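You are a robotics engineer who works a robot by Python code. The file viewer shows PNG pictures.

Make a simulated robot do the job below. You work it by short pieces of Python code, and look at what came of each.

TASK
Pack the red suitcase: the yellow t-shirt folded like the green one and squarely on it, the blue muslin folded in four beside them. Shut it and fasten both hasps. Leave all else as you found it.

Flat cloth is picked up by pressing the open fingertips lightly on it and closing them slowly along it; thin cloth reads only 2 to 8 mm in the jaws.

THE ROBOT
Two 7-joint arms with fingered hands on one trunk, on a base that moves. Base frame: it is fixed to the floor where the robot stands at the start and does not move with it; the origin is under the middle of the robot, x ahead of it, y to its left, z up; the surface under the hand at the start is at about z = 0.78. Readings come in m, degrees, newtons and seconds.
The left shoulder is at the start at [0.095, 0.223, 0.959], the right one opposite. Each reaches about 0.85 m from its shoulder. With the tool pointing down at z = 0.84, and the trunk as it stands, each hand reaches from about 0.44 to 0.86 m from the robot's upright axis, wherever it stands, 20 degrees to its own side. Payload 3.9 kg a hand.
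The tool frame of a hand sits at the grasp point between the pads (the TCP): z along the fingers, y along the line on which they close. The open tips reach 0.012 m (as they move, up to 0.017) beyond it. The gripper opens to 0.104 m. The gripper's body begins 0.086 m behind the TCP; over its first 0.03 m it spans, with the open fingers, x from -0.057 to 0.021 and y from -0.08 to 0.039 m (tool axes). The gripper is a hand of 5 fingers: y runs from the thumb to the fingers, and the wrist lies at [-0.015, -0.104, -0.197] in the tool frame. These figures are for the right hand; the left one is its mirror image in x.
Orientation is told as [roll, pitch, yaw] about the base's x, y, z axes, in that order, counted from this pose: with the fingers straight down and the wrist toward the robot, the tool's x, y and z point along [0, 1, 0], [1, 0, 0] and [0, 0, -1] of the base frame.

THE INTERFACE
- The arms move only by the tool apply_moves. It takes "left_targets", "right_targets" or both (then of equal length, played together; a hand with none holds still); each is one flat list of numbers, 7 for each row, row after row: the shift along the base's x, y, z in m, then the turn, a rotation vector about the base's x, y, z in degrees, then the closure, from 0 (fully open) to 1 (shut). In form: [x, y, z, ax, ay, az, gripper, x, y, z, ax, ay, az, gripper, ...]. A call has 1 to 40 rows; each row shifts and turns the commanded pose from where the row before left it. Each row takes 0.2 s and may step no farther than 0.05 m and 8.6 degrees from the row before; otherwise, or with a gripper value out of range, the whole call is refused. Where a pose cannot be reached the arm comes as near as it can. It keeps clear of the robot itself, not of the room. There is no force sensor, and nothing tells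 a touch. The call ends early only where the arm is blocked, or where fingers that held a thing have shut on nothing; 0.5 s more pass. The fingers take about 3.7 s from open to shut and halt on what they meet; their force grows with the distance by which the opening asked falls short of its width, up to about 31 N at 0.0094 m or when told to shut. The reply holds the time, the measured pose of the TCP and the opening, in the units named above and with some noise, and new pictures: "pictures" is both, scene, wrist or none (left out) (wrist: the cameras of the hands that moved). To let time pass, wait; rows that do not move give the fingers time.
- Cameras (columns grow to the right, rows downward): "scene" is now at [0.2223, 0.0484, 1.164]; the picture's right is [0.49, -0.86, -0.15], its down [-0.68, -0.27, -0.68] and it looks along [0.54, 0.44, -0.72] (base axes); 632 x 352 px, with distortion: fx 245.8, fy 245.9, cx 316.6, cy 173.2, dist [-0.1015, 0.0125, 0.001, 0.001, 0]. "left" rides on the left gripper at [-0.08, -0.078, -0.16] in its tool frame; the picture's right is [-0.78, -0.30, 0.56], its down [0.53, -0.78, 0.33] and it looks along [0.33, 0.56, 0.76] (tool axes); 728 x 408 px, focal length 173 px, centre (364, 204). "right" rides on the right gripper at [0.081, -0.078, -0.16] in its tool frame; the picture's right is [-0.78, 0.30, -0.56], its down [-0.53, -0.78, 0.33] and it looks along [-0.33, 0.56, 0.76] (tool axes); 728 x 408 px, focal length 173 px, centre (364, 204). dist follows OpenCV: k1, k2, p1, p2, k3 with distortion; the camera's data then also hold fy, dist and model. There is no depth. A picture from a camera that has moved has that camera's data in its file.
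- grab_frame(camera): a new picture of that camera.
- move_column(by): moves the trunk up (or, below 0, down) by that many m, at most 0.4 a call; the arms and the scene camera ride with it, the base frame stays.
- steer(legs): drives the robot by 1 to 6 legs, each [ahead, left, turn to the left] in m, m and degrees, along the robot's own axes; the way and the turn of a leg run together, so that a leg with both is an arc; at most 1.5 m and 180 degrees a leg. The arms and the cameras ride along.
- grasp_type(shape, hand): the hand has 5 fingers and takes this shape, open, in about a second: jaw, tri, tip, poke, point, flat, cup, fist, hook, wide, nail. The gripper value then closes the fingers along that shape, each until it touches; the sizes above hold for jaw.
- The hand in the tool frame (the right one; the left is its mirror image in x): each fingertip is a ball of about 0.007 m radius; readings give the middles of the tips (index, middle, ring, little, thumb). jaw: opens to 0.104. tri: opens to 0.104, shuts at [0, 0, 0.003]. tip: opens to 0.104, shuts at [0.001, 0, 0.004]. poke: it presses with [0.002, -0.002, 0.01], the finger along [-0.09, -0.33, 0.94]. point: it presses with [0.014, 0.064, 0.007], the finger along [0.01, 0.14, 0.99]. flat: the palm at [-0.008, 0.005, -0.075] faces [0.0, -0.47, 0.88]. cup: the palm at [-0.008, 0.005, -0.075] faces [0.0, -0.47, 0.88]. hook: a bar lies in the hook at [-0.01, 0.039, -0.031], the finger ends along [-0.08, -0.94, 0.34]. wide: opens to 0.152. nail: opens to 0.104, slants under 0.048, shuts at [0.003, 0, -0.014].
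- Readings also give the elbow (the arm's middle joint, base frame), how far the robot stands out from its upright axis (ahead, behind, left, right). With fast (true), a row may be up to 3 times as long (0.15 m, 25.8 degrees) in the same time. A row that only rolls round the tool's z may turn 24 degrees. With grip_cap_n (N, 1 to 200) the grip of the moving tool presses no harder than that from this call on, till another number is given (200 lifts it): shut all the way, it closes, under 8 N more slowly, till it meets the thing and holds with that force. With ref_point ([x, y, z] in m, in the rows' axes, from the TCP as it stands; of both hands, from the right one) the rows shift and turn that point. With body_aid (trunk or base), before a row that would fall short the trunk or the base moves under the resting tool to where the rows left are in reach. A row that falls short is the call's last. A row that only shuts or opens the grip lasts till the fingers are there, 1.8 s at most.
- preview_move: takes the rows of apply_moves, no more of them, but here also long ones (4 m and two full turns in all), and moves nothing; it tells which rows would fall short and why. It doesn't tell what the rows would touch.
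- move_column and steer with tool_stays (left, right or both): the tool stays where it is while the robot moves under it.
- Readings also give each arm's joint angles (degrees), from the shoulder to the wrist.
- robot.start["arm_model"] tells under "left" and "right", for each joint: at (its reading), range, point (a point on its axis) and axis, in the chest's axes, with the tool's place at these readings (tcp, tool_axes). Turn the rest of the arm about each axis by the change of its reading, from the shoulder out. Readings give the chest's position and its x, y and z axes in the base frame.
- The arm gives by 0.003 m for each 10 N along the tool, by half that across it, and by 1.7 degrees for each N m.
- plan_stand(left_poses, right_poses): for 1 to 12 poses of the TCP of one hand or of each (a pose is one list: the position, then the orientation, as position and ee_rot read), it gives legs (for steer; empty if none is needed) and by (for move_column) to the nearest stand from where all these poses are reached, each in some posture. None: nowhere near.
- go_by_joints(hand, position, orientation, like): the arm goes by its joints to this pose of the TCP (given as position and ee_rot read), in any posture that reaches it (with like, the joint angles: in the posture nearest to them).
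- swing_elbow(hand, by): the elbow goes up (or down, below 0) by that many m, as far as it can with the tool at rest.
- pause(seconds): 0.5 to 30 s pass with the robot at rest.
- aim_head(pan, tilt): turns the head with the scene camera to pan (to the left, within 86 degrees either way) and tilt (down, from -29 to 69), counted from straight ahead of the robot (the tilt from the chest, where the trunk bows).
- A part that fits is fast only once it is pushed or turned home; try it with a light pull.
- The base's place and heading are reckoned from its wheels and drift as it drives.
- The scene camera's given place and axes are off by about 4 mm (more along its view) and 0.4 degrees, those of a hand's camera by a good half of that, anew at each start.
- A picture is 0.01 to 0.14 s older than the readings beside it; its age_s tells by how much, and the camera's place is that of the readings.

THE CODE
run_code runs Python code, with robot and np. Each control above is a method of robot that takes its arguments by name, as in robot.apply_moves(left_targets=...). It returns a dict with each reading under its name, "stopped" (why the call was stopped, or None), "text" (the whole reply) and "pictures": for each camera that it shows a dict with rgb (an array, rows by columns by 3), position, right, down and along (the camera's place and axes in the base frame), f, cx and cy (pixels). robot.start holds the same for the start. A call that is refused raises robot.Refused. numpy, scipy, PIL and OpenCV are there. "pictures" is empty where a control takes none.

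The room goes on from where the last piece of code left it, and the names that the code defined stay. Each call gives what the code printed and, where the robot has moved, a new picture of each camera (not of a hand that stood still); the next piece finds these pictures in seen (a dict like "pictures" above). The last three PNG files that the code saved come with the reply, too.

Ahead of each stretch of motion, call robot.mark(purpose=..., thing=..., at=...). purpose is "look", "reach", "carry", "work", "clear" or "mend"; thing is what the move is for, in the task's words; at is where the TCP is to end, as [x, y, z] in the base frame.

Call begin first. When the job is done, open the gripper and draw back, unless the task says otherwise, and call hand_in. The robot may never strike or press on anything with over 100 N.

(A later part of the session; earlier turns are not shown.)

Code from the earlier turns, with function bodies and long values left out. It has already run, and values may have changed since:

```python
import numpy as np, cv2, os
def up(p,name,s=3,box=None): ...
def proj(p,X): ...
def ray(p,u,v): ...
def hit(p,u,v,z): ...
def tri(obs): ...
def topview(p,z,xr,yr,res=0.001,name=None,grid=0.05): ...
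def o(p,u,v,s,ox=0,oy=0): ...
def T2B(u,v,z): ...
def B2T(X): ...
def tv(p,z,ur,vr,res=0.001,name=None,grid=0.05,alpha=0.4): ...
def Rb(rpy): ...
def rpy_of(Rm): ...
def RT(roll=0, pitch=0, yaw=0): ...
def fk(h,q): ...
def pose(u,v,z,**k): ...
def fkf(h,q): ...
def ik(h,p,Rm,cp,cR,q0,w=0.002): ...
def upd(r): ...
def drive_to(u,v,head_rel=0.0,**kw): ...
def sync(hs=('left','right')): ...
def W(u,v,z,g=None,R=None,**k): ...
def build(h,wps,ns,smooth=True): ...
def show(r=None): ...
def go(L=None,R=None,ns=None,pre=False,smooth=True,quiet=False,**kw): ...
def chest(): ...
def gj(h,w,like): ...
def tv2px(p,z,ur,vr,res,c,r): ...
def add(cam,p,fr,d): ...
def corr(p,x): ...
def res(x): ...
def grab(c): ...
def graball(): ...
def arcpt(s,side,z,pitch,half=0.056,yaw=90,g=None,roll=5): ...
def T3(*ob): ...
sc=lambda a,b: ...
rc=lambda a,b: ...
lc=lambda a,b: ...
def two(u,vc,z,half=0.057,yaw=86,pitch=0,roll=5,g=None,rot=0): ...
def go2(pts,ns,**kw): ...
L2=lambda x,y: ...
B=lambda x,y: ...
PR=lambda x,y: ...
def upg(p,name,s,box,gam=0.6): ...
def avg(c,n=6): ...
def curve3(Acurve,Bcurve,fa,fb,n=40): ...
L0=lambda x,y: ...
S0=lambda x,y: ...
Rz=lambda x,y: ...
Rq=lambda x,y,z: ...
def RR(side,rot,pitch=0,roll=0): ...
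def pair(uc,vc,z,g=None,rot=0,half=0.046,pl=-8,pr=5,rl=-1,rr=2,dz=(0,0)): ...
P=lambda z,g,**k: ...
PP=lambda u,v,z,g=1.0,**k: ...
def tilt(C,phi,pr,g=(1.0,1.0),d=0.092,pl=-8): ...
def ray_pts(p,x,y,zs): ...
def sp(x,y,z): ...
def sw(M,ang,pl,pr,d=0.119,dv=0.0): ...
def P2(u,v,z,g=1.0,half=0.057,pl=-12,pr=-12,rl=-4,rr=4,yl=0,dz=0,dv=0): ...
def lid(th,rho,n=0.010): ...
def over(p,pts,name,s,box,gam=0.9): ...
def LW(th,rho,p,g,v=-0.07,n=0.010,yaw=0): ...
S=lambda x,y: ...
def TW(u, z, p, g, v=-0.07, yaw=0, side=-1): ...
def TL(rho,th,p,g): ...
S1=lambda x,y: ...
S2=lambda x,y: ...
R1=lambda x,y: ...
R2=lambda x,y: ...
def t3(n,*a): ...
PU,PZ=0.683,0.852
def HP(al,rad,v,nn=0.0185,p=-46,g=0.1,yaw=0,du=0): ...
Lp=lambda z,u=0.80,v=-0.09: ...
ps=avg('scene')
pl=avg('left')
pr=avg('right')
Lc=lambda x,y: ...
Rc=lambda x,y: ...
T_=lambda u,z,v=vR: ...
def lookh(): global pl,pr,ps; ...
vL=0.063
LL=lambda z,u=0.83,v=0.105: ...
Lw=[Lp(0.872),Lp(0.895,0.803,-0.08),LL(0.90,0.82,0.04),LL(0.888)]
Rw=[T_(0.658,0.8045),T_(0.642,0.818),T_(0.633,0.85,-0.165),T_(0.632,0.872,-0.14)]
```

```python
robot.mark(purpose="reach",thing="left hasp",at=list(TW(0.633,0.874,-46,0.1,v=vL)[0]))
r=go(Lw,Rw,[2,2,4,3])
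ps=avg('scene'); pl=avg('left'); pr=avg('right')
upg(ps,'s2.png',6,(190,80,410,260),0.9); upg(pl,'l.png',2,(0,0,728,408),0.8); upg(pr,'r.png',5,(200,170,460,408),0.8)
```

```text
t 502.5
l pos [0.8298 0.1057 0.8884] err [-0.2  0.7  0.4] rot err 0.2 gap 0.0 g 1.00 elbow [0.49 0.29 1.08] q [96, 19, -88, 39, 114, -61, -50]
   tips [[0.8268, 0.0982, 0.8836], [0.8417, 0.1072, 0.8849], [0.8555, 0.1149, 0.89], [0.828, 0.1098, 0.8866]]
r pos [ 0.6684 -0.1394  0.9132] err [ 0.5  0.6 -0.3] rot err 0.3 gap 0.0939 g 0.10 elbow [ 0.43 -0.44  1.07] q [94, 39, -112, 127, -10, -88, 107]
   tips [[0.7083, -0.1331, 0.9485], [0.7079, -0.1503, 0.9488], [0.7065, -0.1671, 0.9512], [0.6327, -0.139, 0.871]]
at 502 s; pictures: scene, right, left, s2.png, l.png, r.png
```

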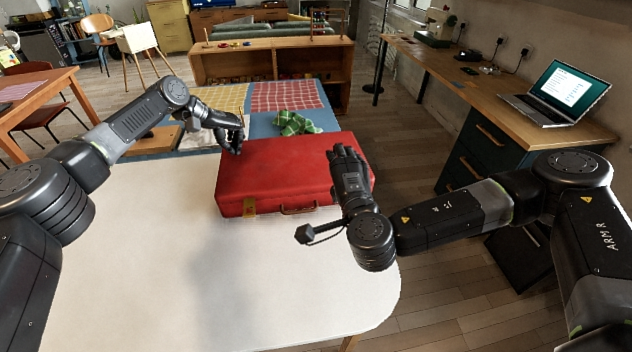

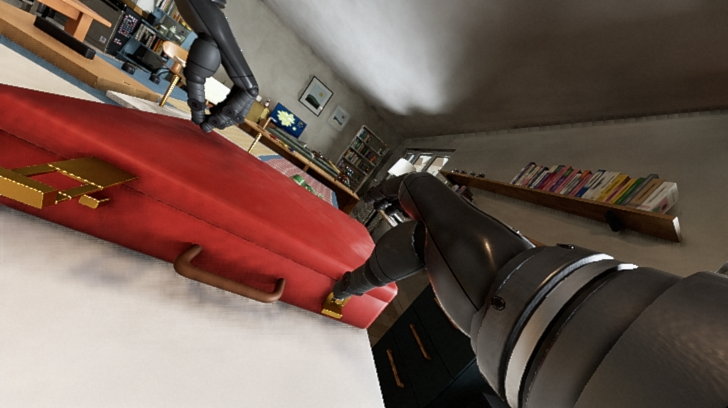

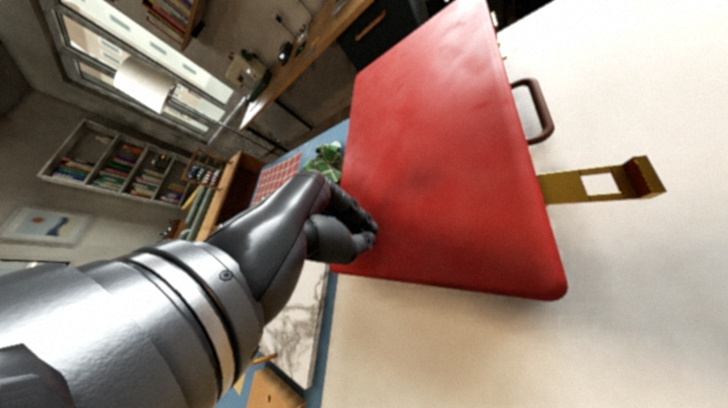

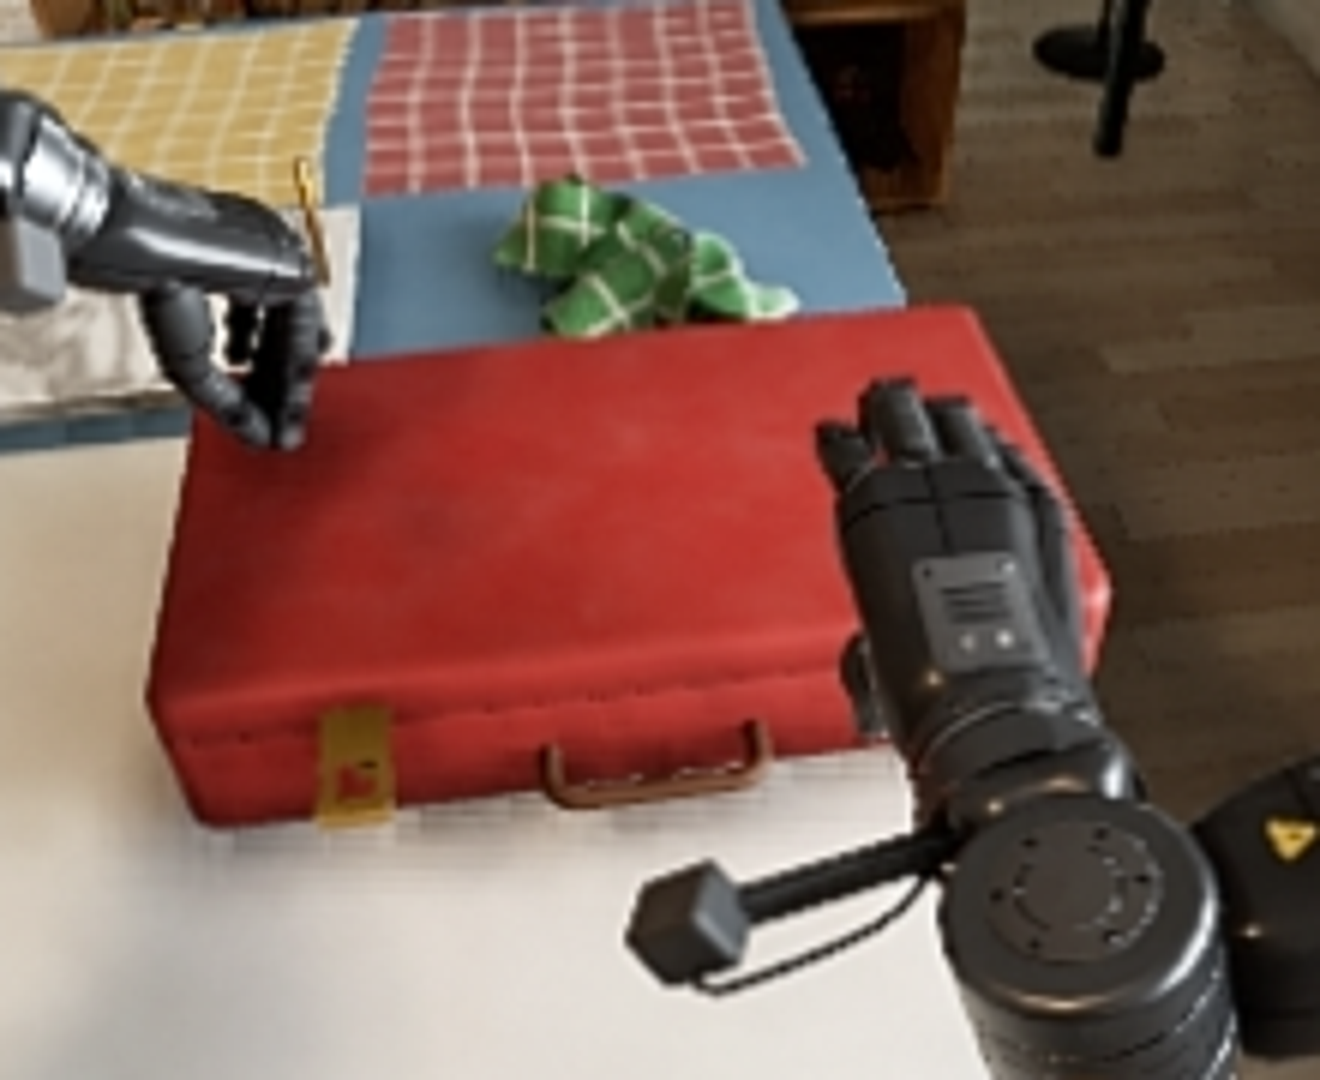

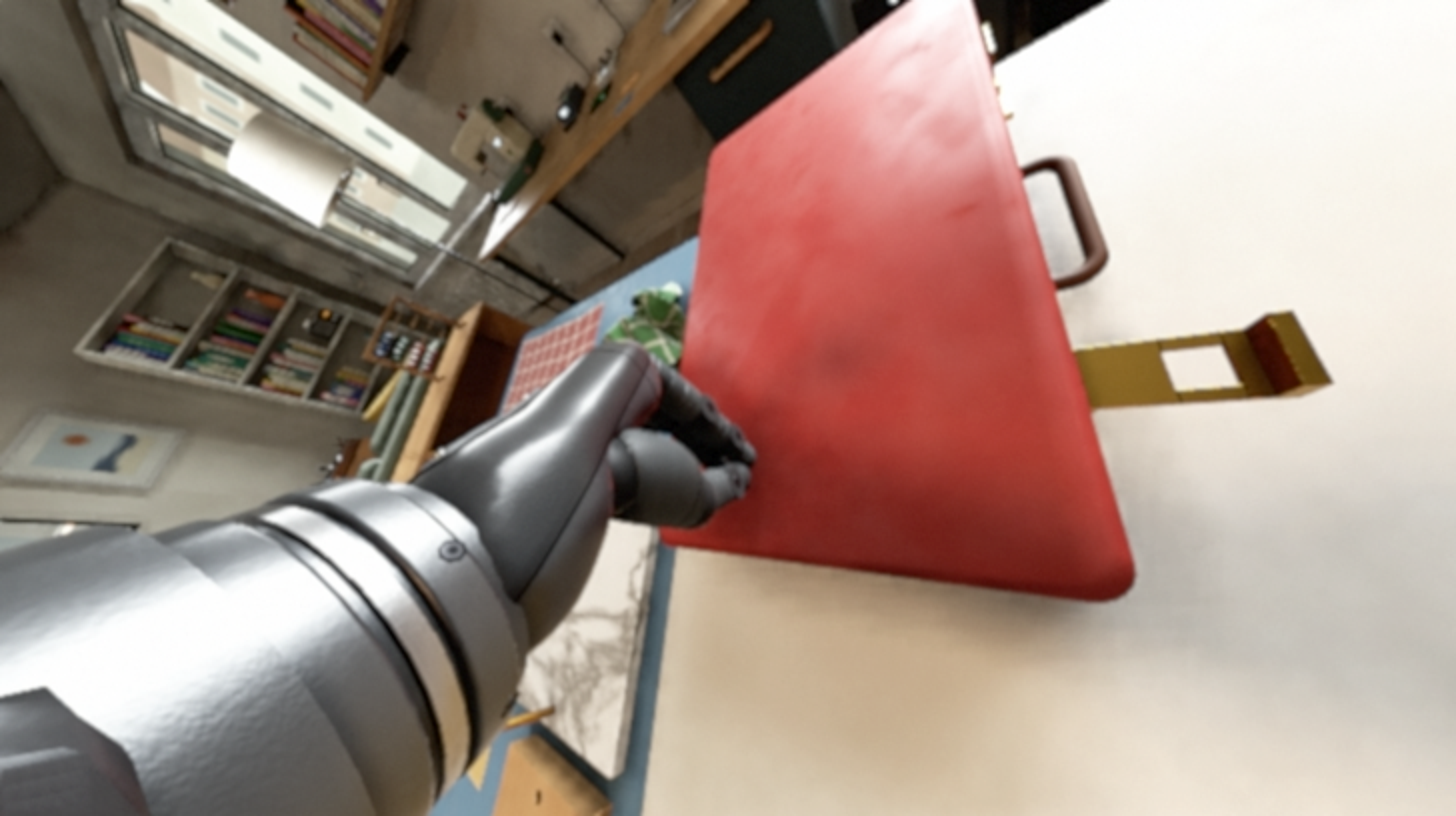

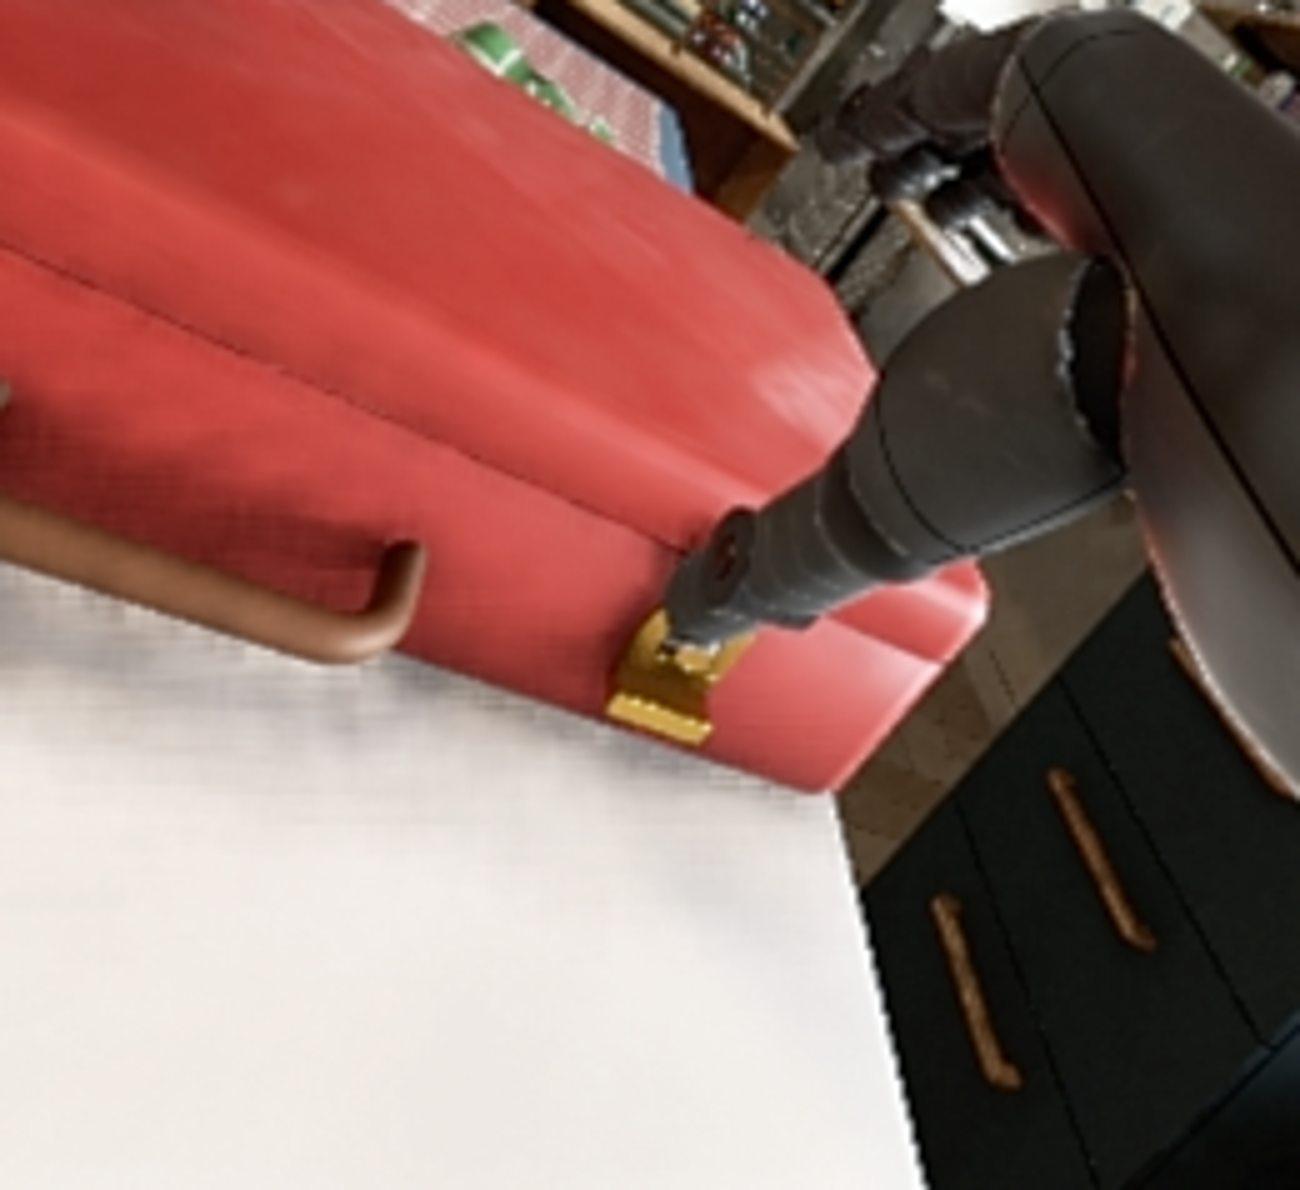

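```python
upg(pl,'l.png',9,(525,135,680,225),0.8); upg(pr,'r.png',8,(0,140,150,230),0.8); upg(ps,'s2.png',16,(230,185,275,230),0.9)
for nm,(x,y) in {'lipR':(1293,312),'lipL':(1333,383),'inR':(1268,314),'inL':(1303,387)}.items():
    print(nm,[B2T(hit(*o(pl,x,y,2),z)).round(4) for z in (0.85,0.855)])
```

```text
lipR [array([0.6266, 0.0487, 0.85  ]), array([0.6288, 0.051 , 0.855 ])]
lipL [array([0.6258, 0.0754, 0.85  ]), array([0.6281, 0.077 , 0.855 ])]
inR [array([0.6314, 0.0479, 0.85  ]), array([0.6335, 0.0503, 0.855 ])]
inL [array([0.6313, 0.0758, 0.85  ]), array([0.6334, 0.0775, 0.855 ])]
at 502 s; pictures: l.png, r.png, s2.png
```

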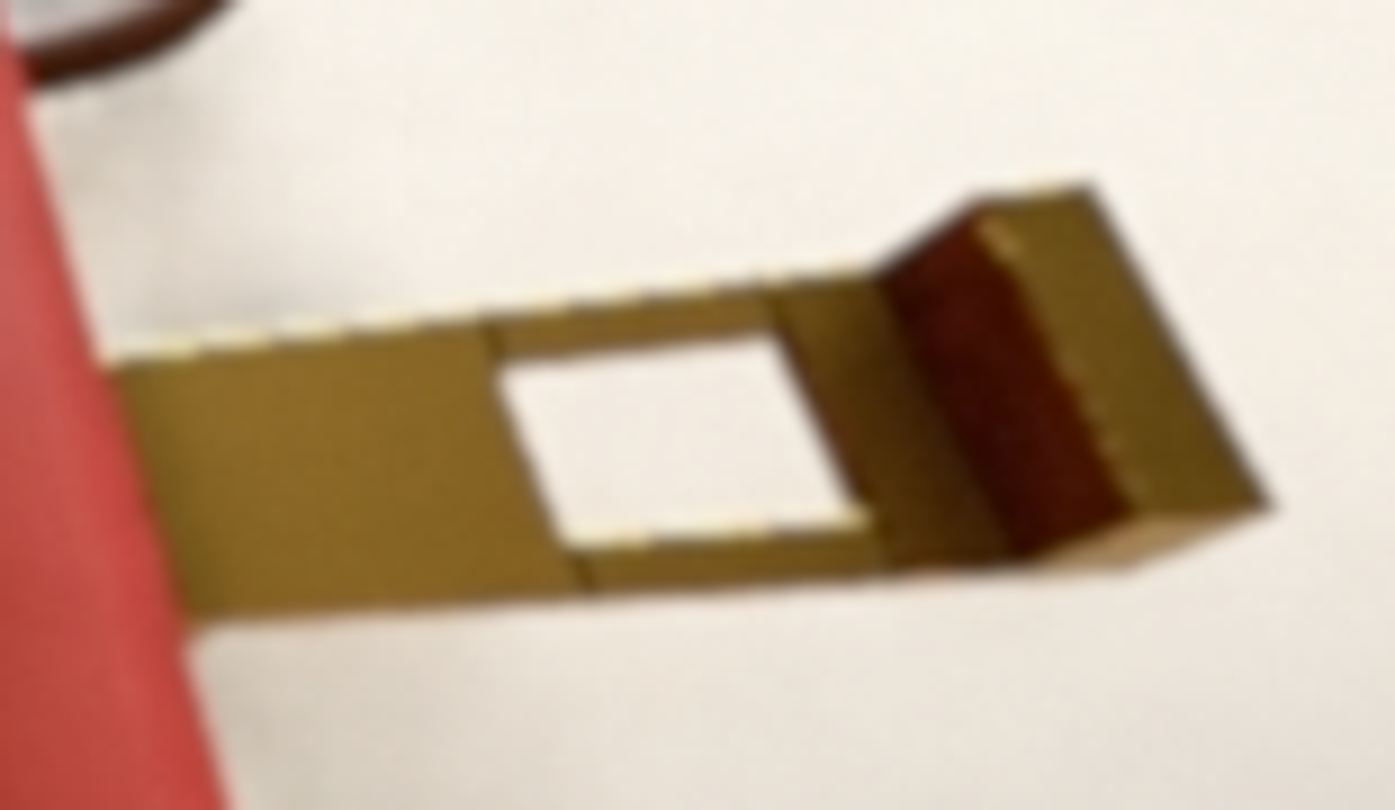

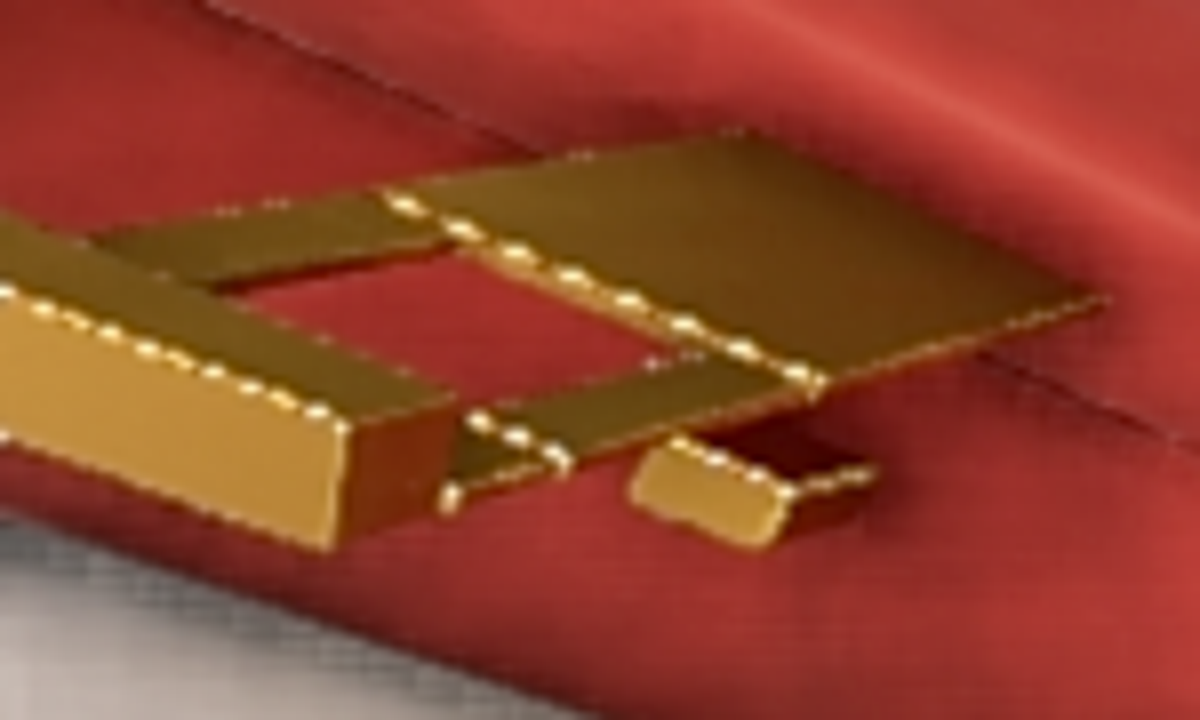

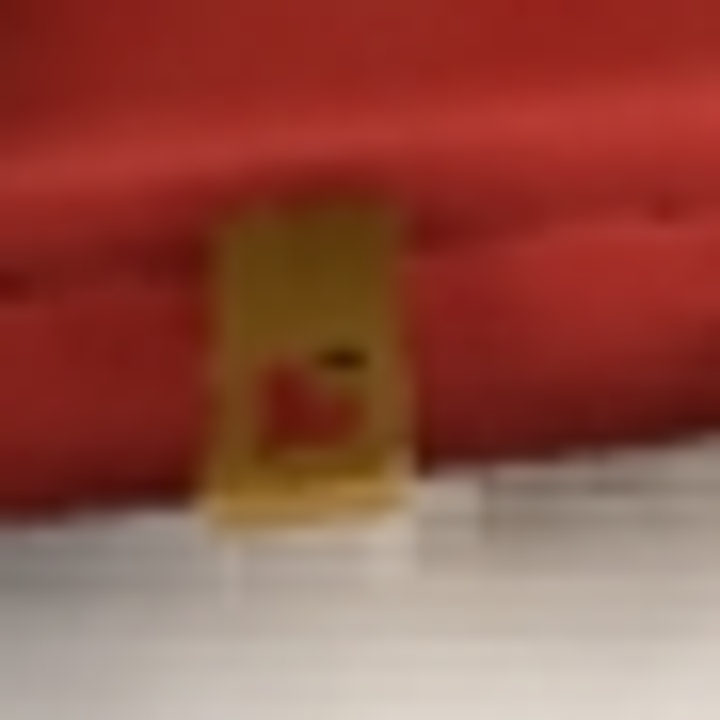

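```python
L_=lambda x,y:o(pl,x,y,9,525,135); R_=lambda x,y:o(pr,x,y,8,0,140)
t3('lip outer R',L_(1092,185),R_(345,428))
t3('lip inner R',L_(982,198),R_(455,397))
t3('plate R at slot',L_(485,315),R_(820,385))
t3('plate L at slot',L_(590,595),R_(378,192))
def planeV(p,x,y,v):
    d=ray(p,x,y); c=np.asarray(p['position']); dT=B2T(c+d)-B2T(c); cT=B2T(c); return (cT+dT*(v-cT[1])/dT[1]).round(4)
print('pivot R',planeV(*R_(1108,298),0.050),'pivot L',planeV(*R_(745,130),0.078))
print(PU,PZ)
```

```text
lip outer R [0.629 0.049 0.853] [2.6, 4.3]
lip inner R [0.634 0.049 0.854] [2.3, 3.8]
plate R at slot [0.658 0.049 0.848] [2.2, 3.5]
plate L at slot [0.657 0.076 0.849] [1.8, 3.0]
pivot R [0.6845 0.05   0.852 ] pivot L [0.683  0.078  0.8522]
0.683 0.852
at 502 s; pictures: none, as the robot has not moved
```

```python
vL=0.063
H_=lambda al,rad:HP(al,rad,vL,nn=0.0175,du=-0.001)
Rw1=[T_(0.632,0.880,-0.04),T_(0.632,0.879,0.05),T_(0.6315,0.869,vL)]
Lw1=[LL(0.881),LL(0.872),LL(0.867)]
Rw2=[H_(10,.049),H_(30,.0495),H_(52,.050),H_(74,.0505),T_(0.655,0.805,vL),T_(0.663,0.8035,vL)]
r=go(None,Rw1+Rw2+[T_(0.673,0.8035,vL)],[4,3,2,1,2,2,2,2,2,2],pre=True)
```

```text
right rows 22 max step 0.035 m 0.0 deg
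every row is in reach
right fingertips at the last pose, as now bent (base frame): [[0.693, 0.291, 0.88], [0.698, 0.275, 0.88], [0.702, 0.258, 0.883], [0.693, 0.24, 0.895], [0.623, 0.262, 0.803]]
at 502 s; pictures: scene
```

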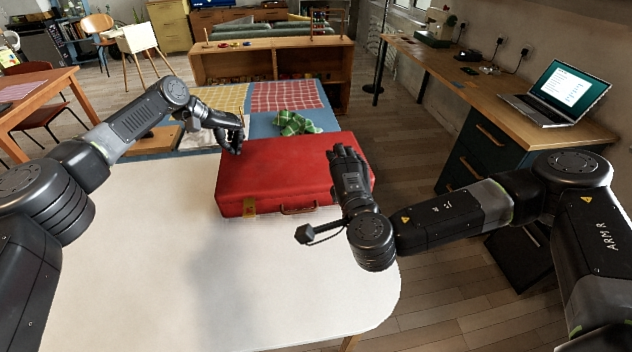

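```python
robot.mark(purpose="reach",thing="left hasp",at=list(Rw1[-1][0]))
r=go(Lw1,Rw1,[4,3,2])
ps=avg('scene'); pl=avg('left'); pr=avg('right')
upg(ps,'s2.png',6,(170,80,390,260),0.9); upg(pl,'l.png',5,(480,60,728,280),0.8); upg(pr,'r.png',9,(280,220,410,340),0.8)
```

```text
t 505.5
l pos [0.832  0.1027 0.8758] err [ 2.  -2.3  8.8] rot err 0.7 gap 0.0 g 1.00 elbow [0.49 0.28 1.08] q [94, 19, -88, 38, 115, -60, -51]
   tips [[0.8242, 0.0991, 0.8722], [0.846, 0.1053, 0.8724], [0.8574, 0.1121, 0.8776], [0.8361, 0.0997, 0.8768]]
r pos [0.6683 0.063  0.9106] err [ 0.9 -0.   0.1] rot err 0.3 gap 0.0939 g 0.10 elbow [ 0.5  -0.24  1.04] q [90, 3, -104, 103, -1, -100, 104]
   tips [[0.7081, 0.0692, 0.9459], [0.7078, 0.052, 0.9462], [0.7064, 0.0353, 0.9486], [0.6325, 0.0634, 0.8684]]
at 506 s; pictures: scene, right, left, s2.png, l.png, r.png
```

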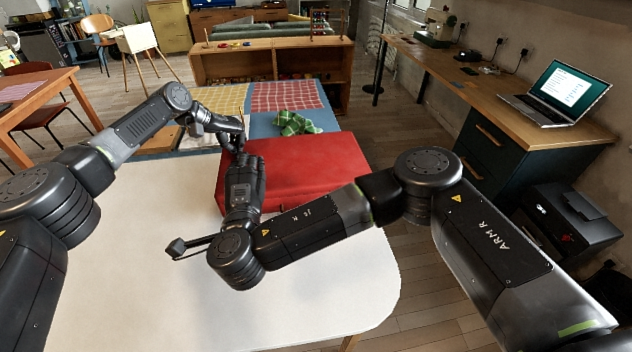

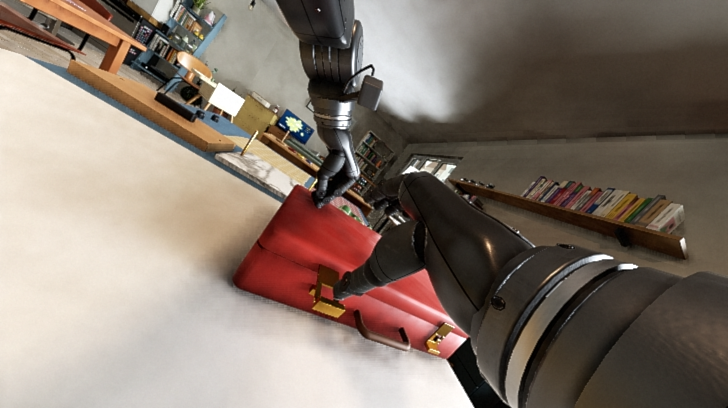

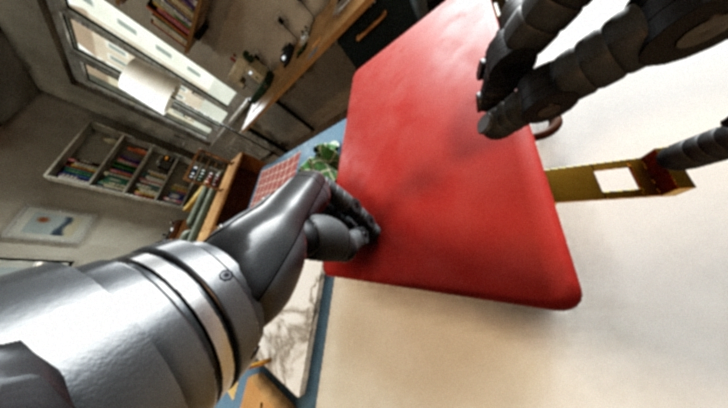

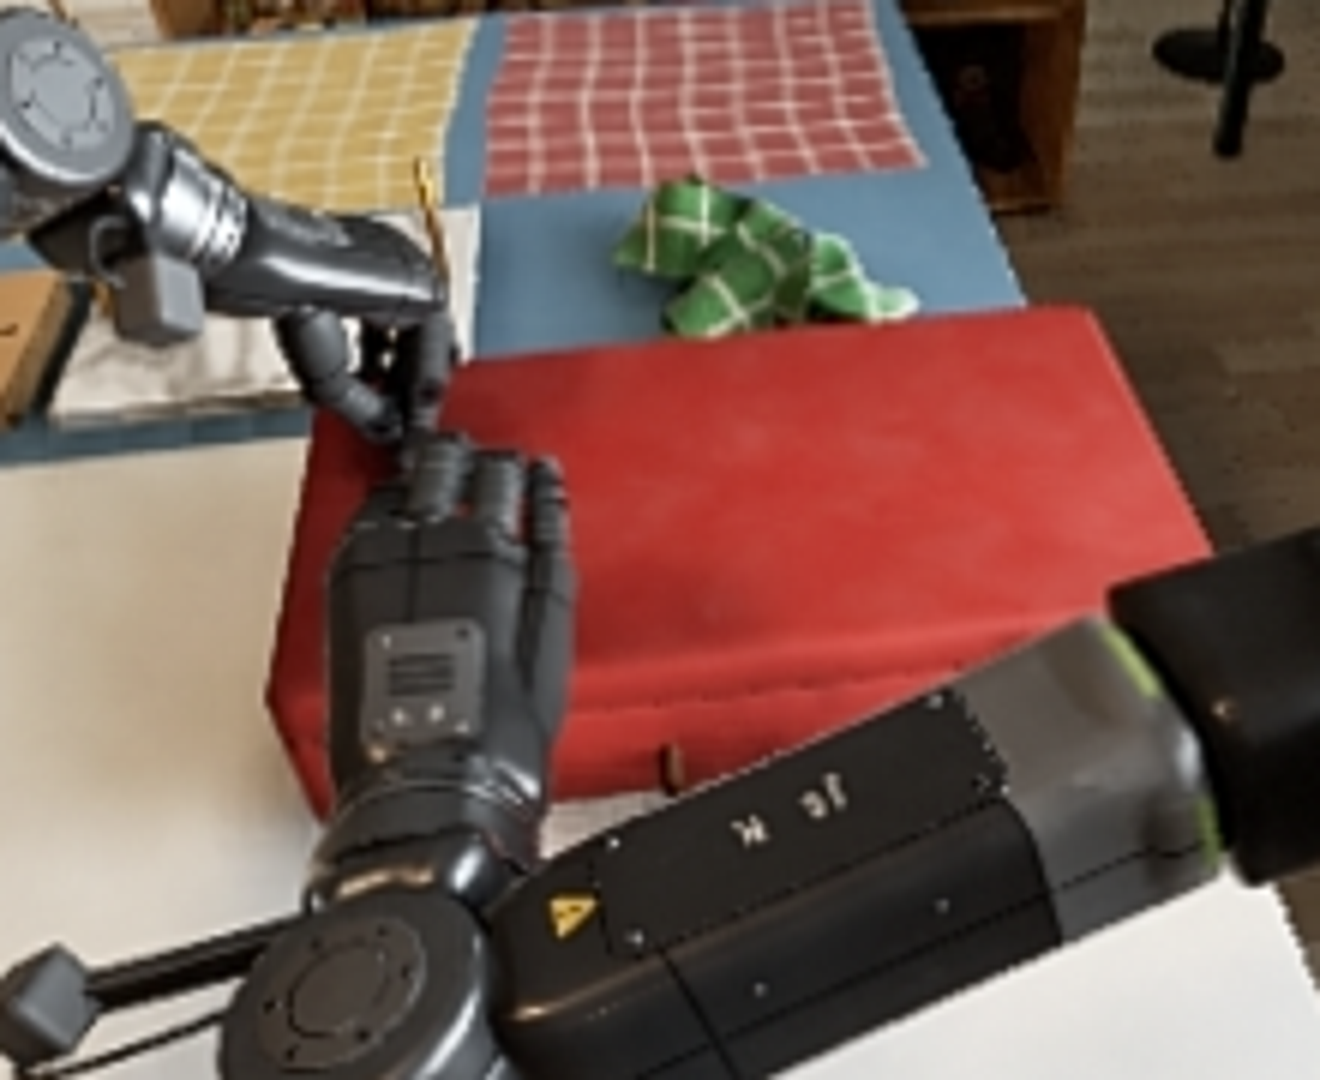

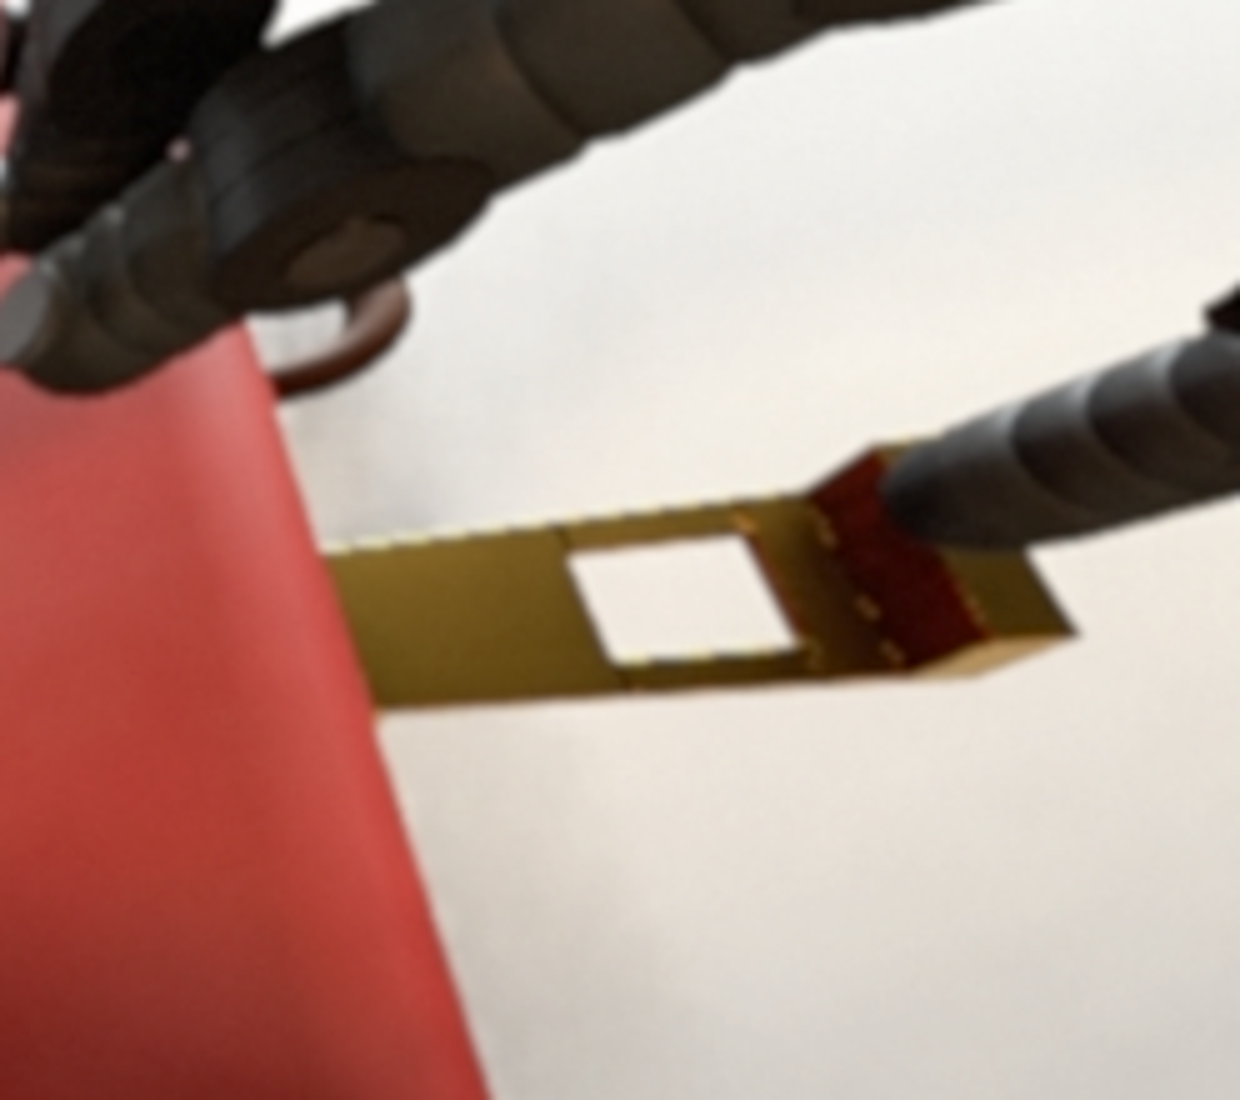

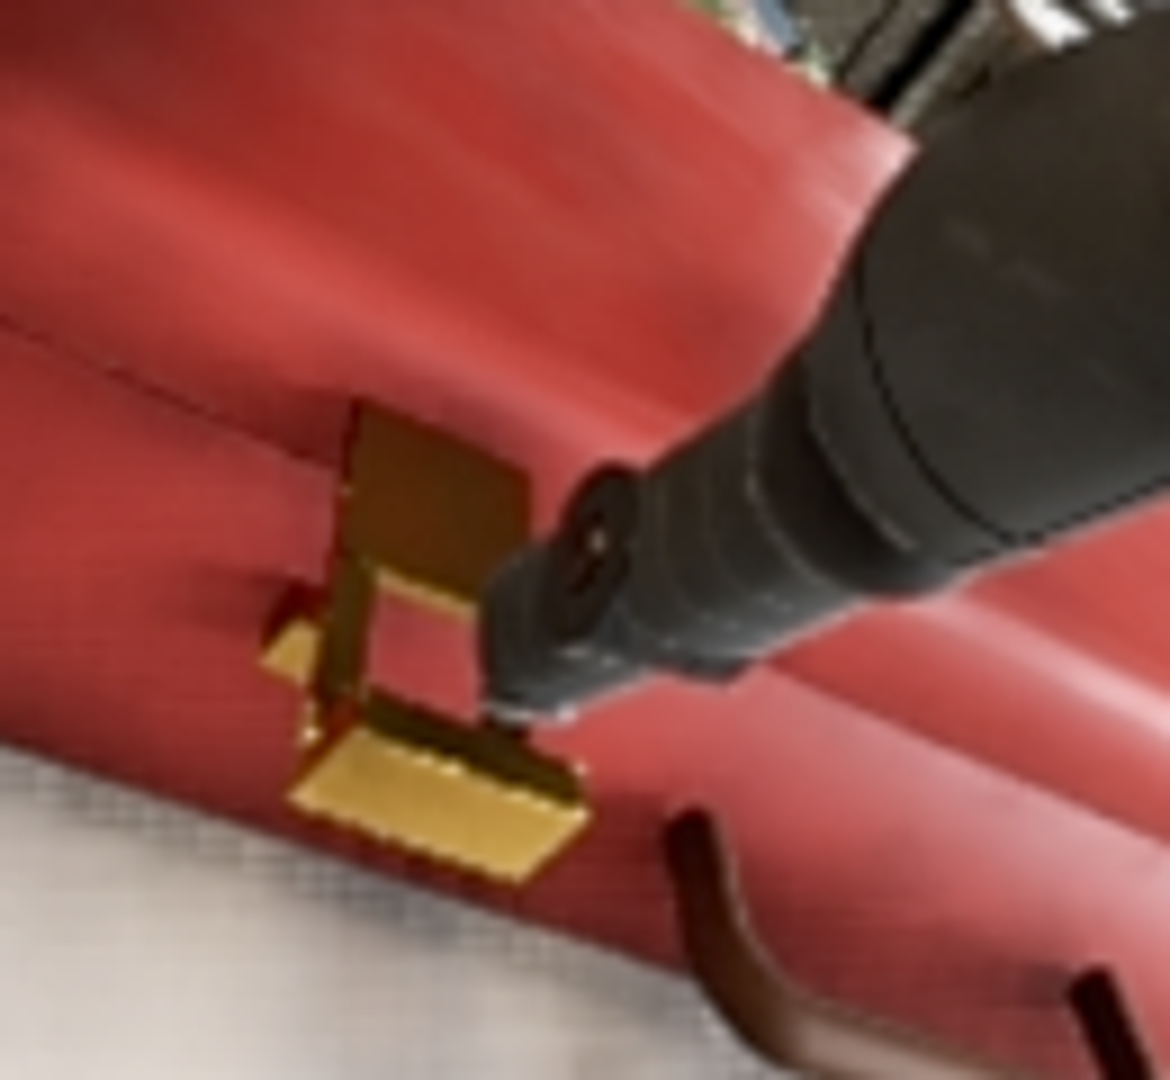

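```python
robot.mark(purpose="work",thing="left hasp",at=list(T_(0.667,0.8035,vL)[0]))
r=go(None,Rw2+[T_(0.667,0.8035,vL)],[2,2,2,2,2,2,2])
ps=avg('scene'); pl=avg('left'); pr=avg('right')
upg(ps,'s2.png',6,(170,80,390,260),0.9); upg(pl,'l.png',7,(480,110,640,260),0.8); upg(pr,'r.png',14,(315,225,395,305),0.7)
```

```text
t 508.9
l pos [0.8302 0.1031 0.876 ] err [ 0.2 -1.9  9. ] rot err 0.7 gap 0.0001 g 1.00 elbow [0.49 0.29 1.08] q [94, 19, -88, 38, 114, -60, -51]
   tips [[0.8232, 0.0989, 0.8727], [0.8427, 0.1053, 0.8731], [0.8556, 0.1125, 0.8778], [0.8319, 0.106, 0.8773]]
r pos [0.7009 0.0633 0.8428] err [-2.   0.3 -2.2] rot err 0.5 gap 0.0955 g 0.10 elbow [ 0.49 -0.24  1.01] q [84, 1, -110, 92, -6, -92, 109]
   tips [[0.7409, 0.0697, 0.8778], [0.7406, 0.0525, 0.8782], [0.7393, 0.0357, 0.8806], [0.6617, 0.0631, 0.8]]
at 509 s; pictures: scene, right, s2.png, l.png, r.png
```

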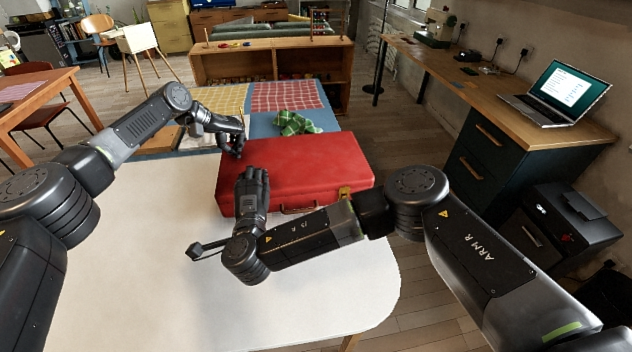

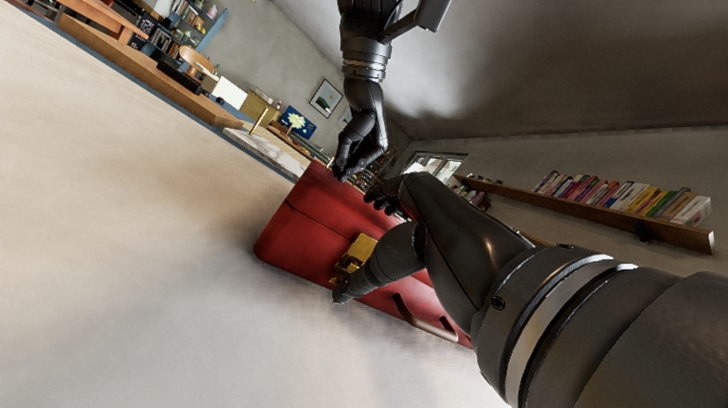

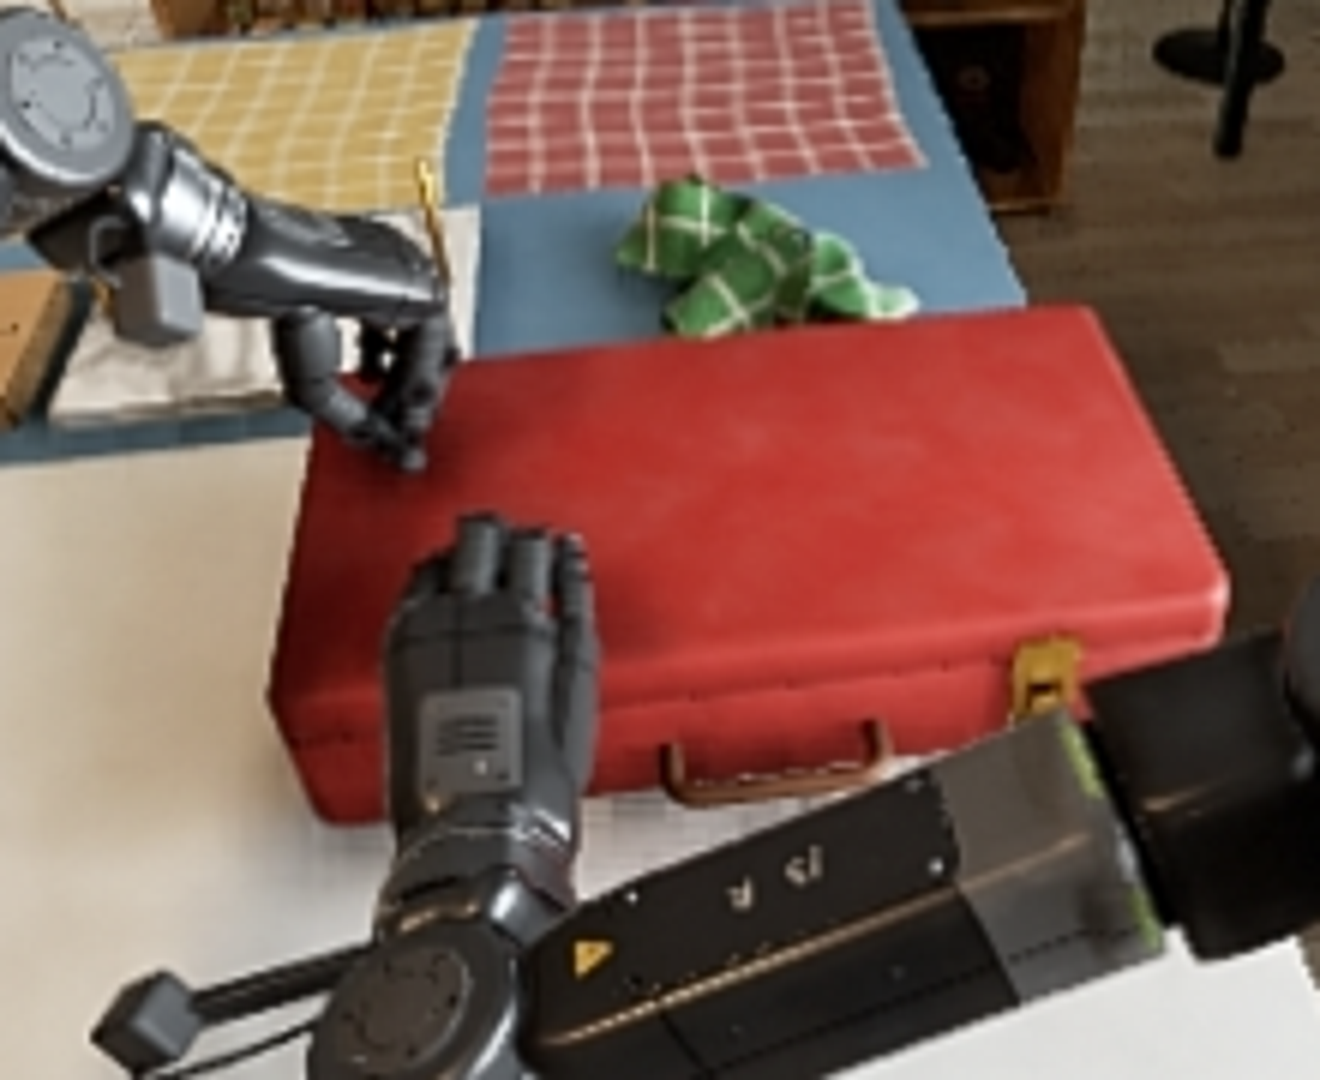

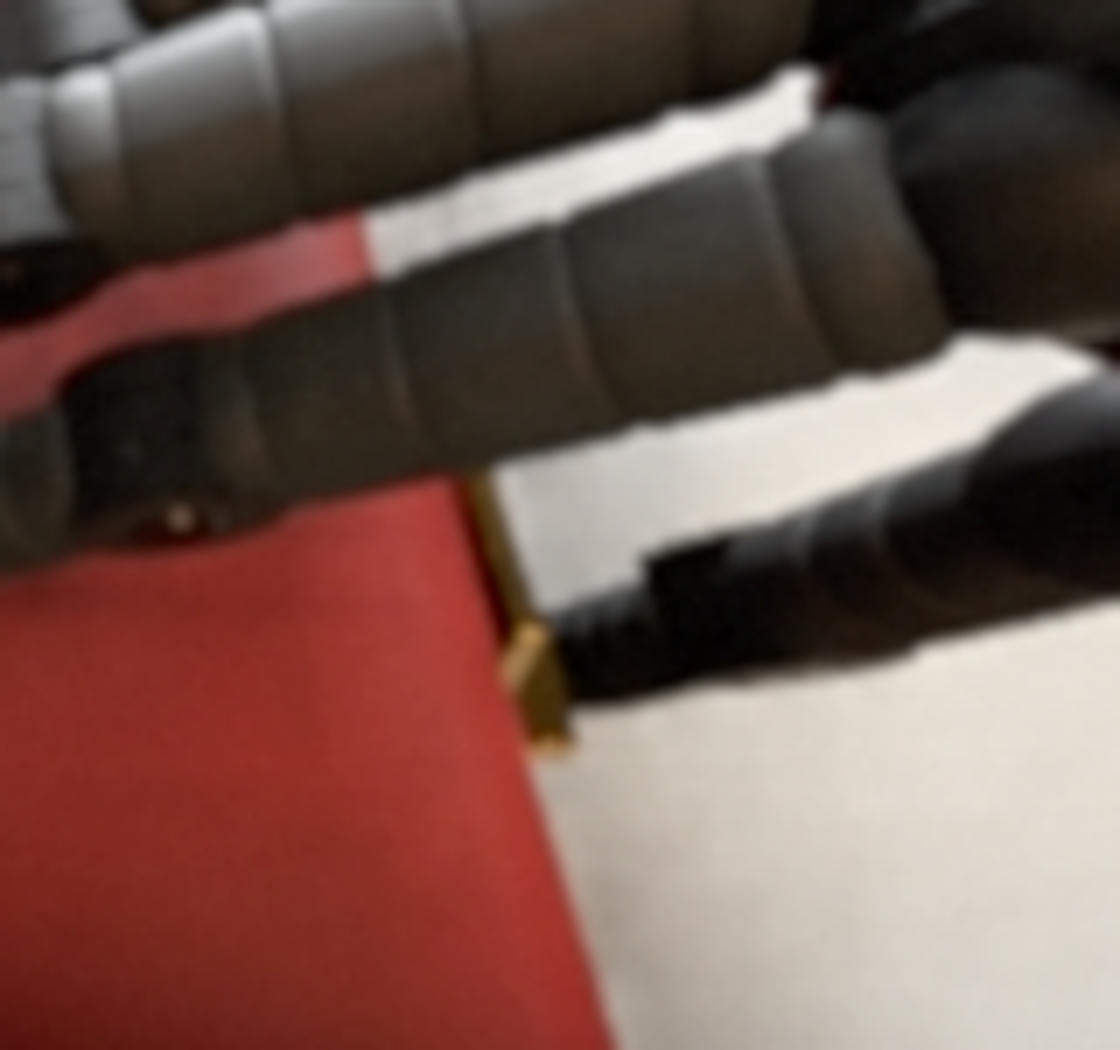

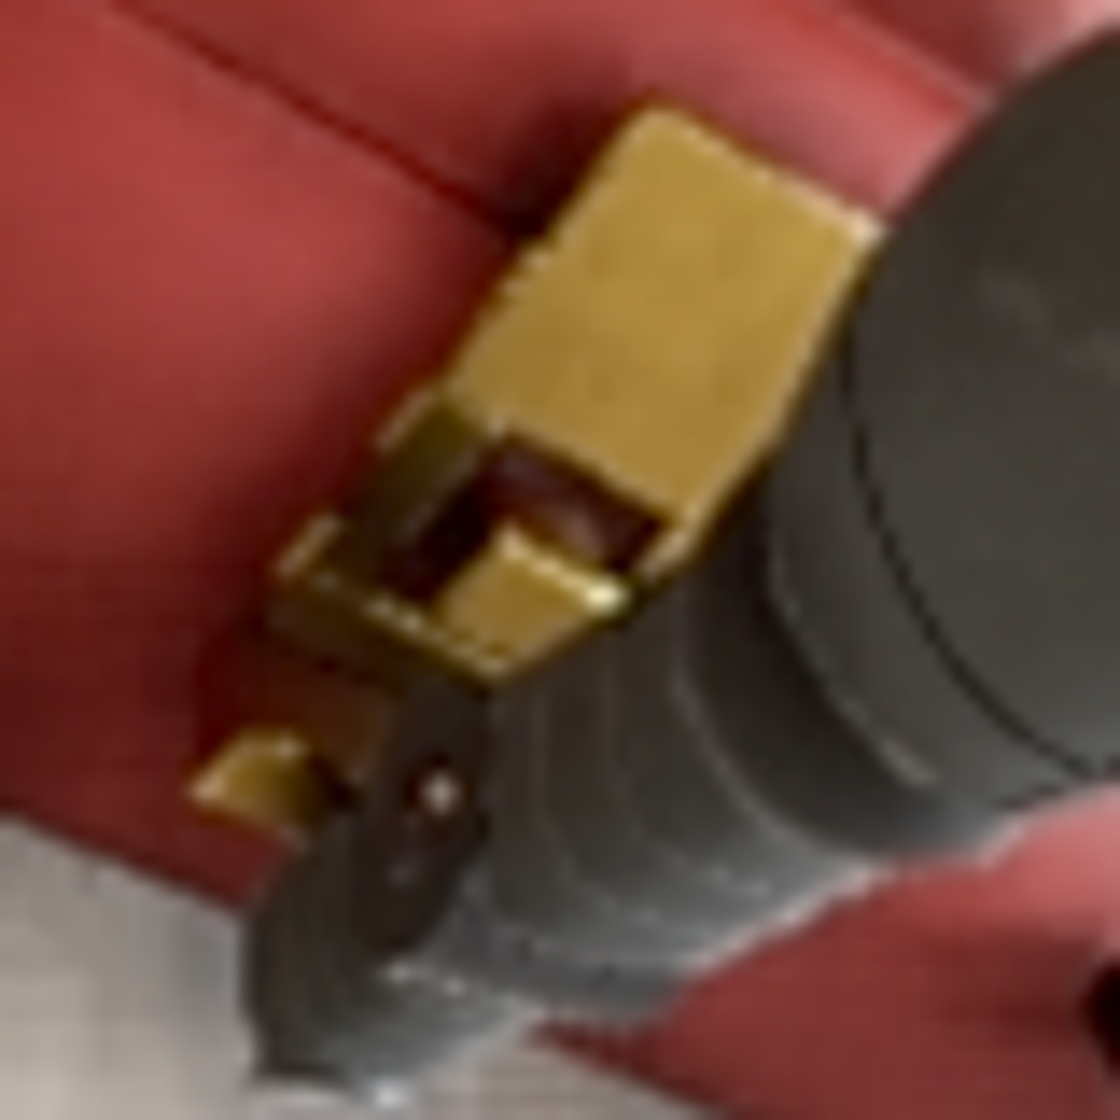

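```python
robot.mark(purpose="work",thing="left hasp",at=list(T_(0.672,0.8045,vL)[0]))
r=go(None,[T_(0.672,0.8045,vL)],[3])
ps=avg('scene'); pl=avg('left'); pr=avg('right')
upg(pl,'l.png',7,(480,110,640,260),0.8); upg(pr,'r.png',14,(315,225,395,305),0.7)
```

```text
t 510.0
l pos [0.8313 0.1039 0.8761] err [ 1.3 -1.1  9.1] rot err 0.8 gap 0.0003 g 1.00 elbow [0.49 0.29 1.08] q [94, 19, -88, 38, 114, -60, -51]
   tips [[0.8239, 0.0983, 0.8718], [0.8438, 0.1062, 0.8732], [0.8567, 0.1134, 0.878], [0.833, 0.1068, 0.8774]]
r pos [0.7036 0.064  0.842 ] err [-4.3  1.  -4. ] rot err 0.9 gap 0.092 g 0.10 elbow [ 0.49 -0.24  1.01] q [84, 2, -109, 91, -5, -91, 109]
   tips [[0.7439, 0.0706, 0.8767], [0.7436, 0.0534, 0.8771], [0.7424, 0.0366, 0.8796], [0.6642, 0.0636, 0.7994]]
at 510 s; pictures: scene, right, l.png, r.png
```

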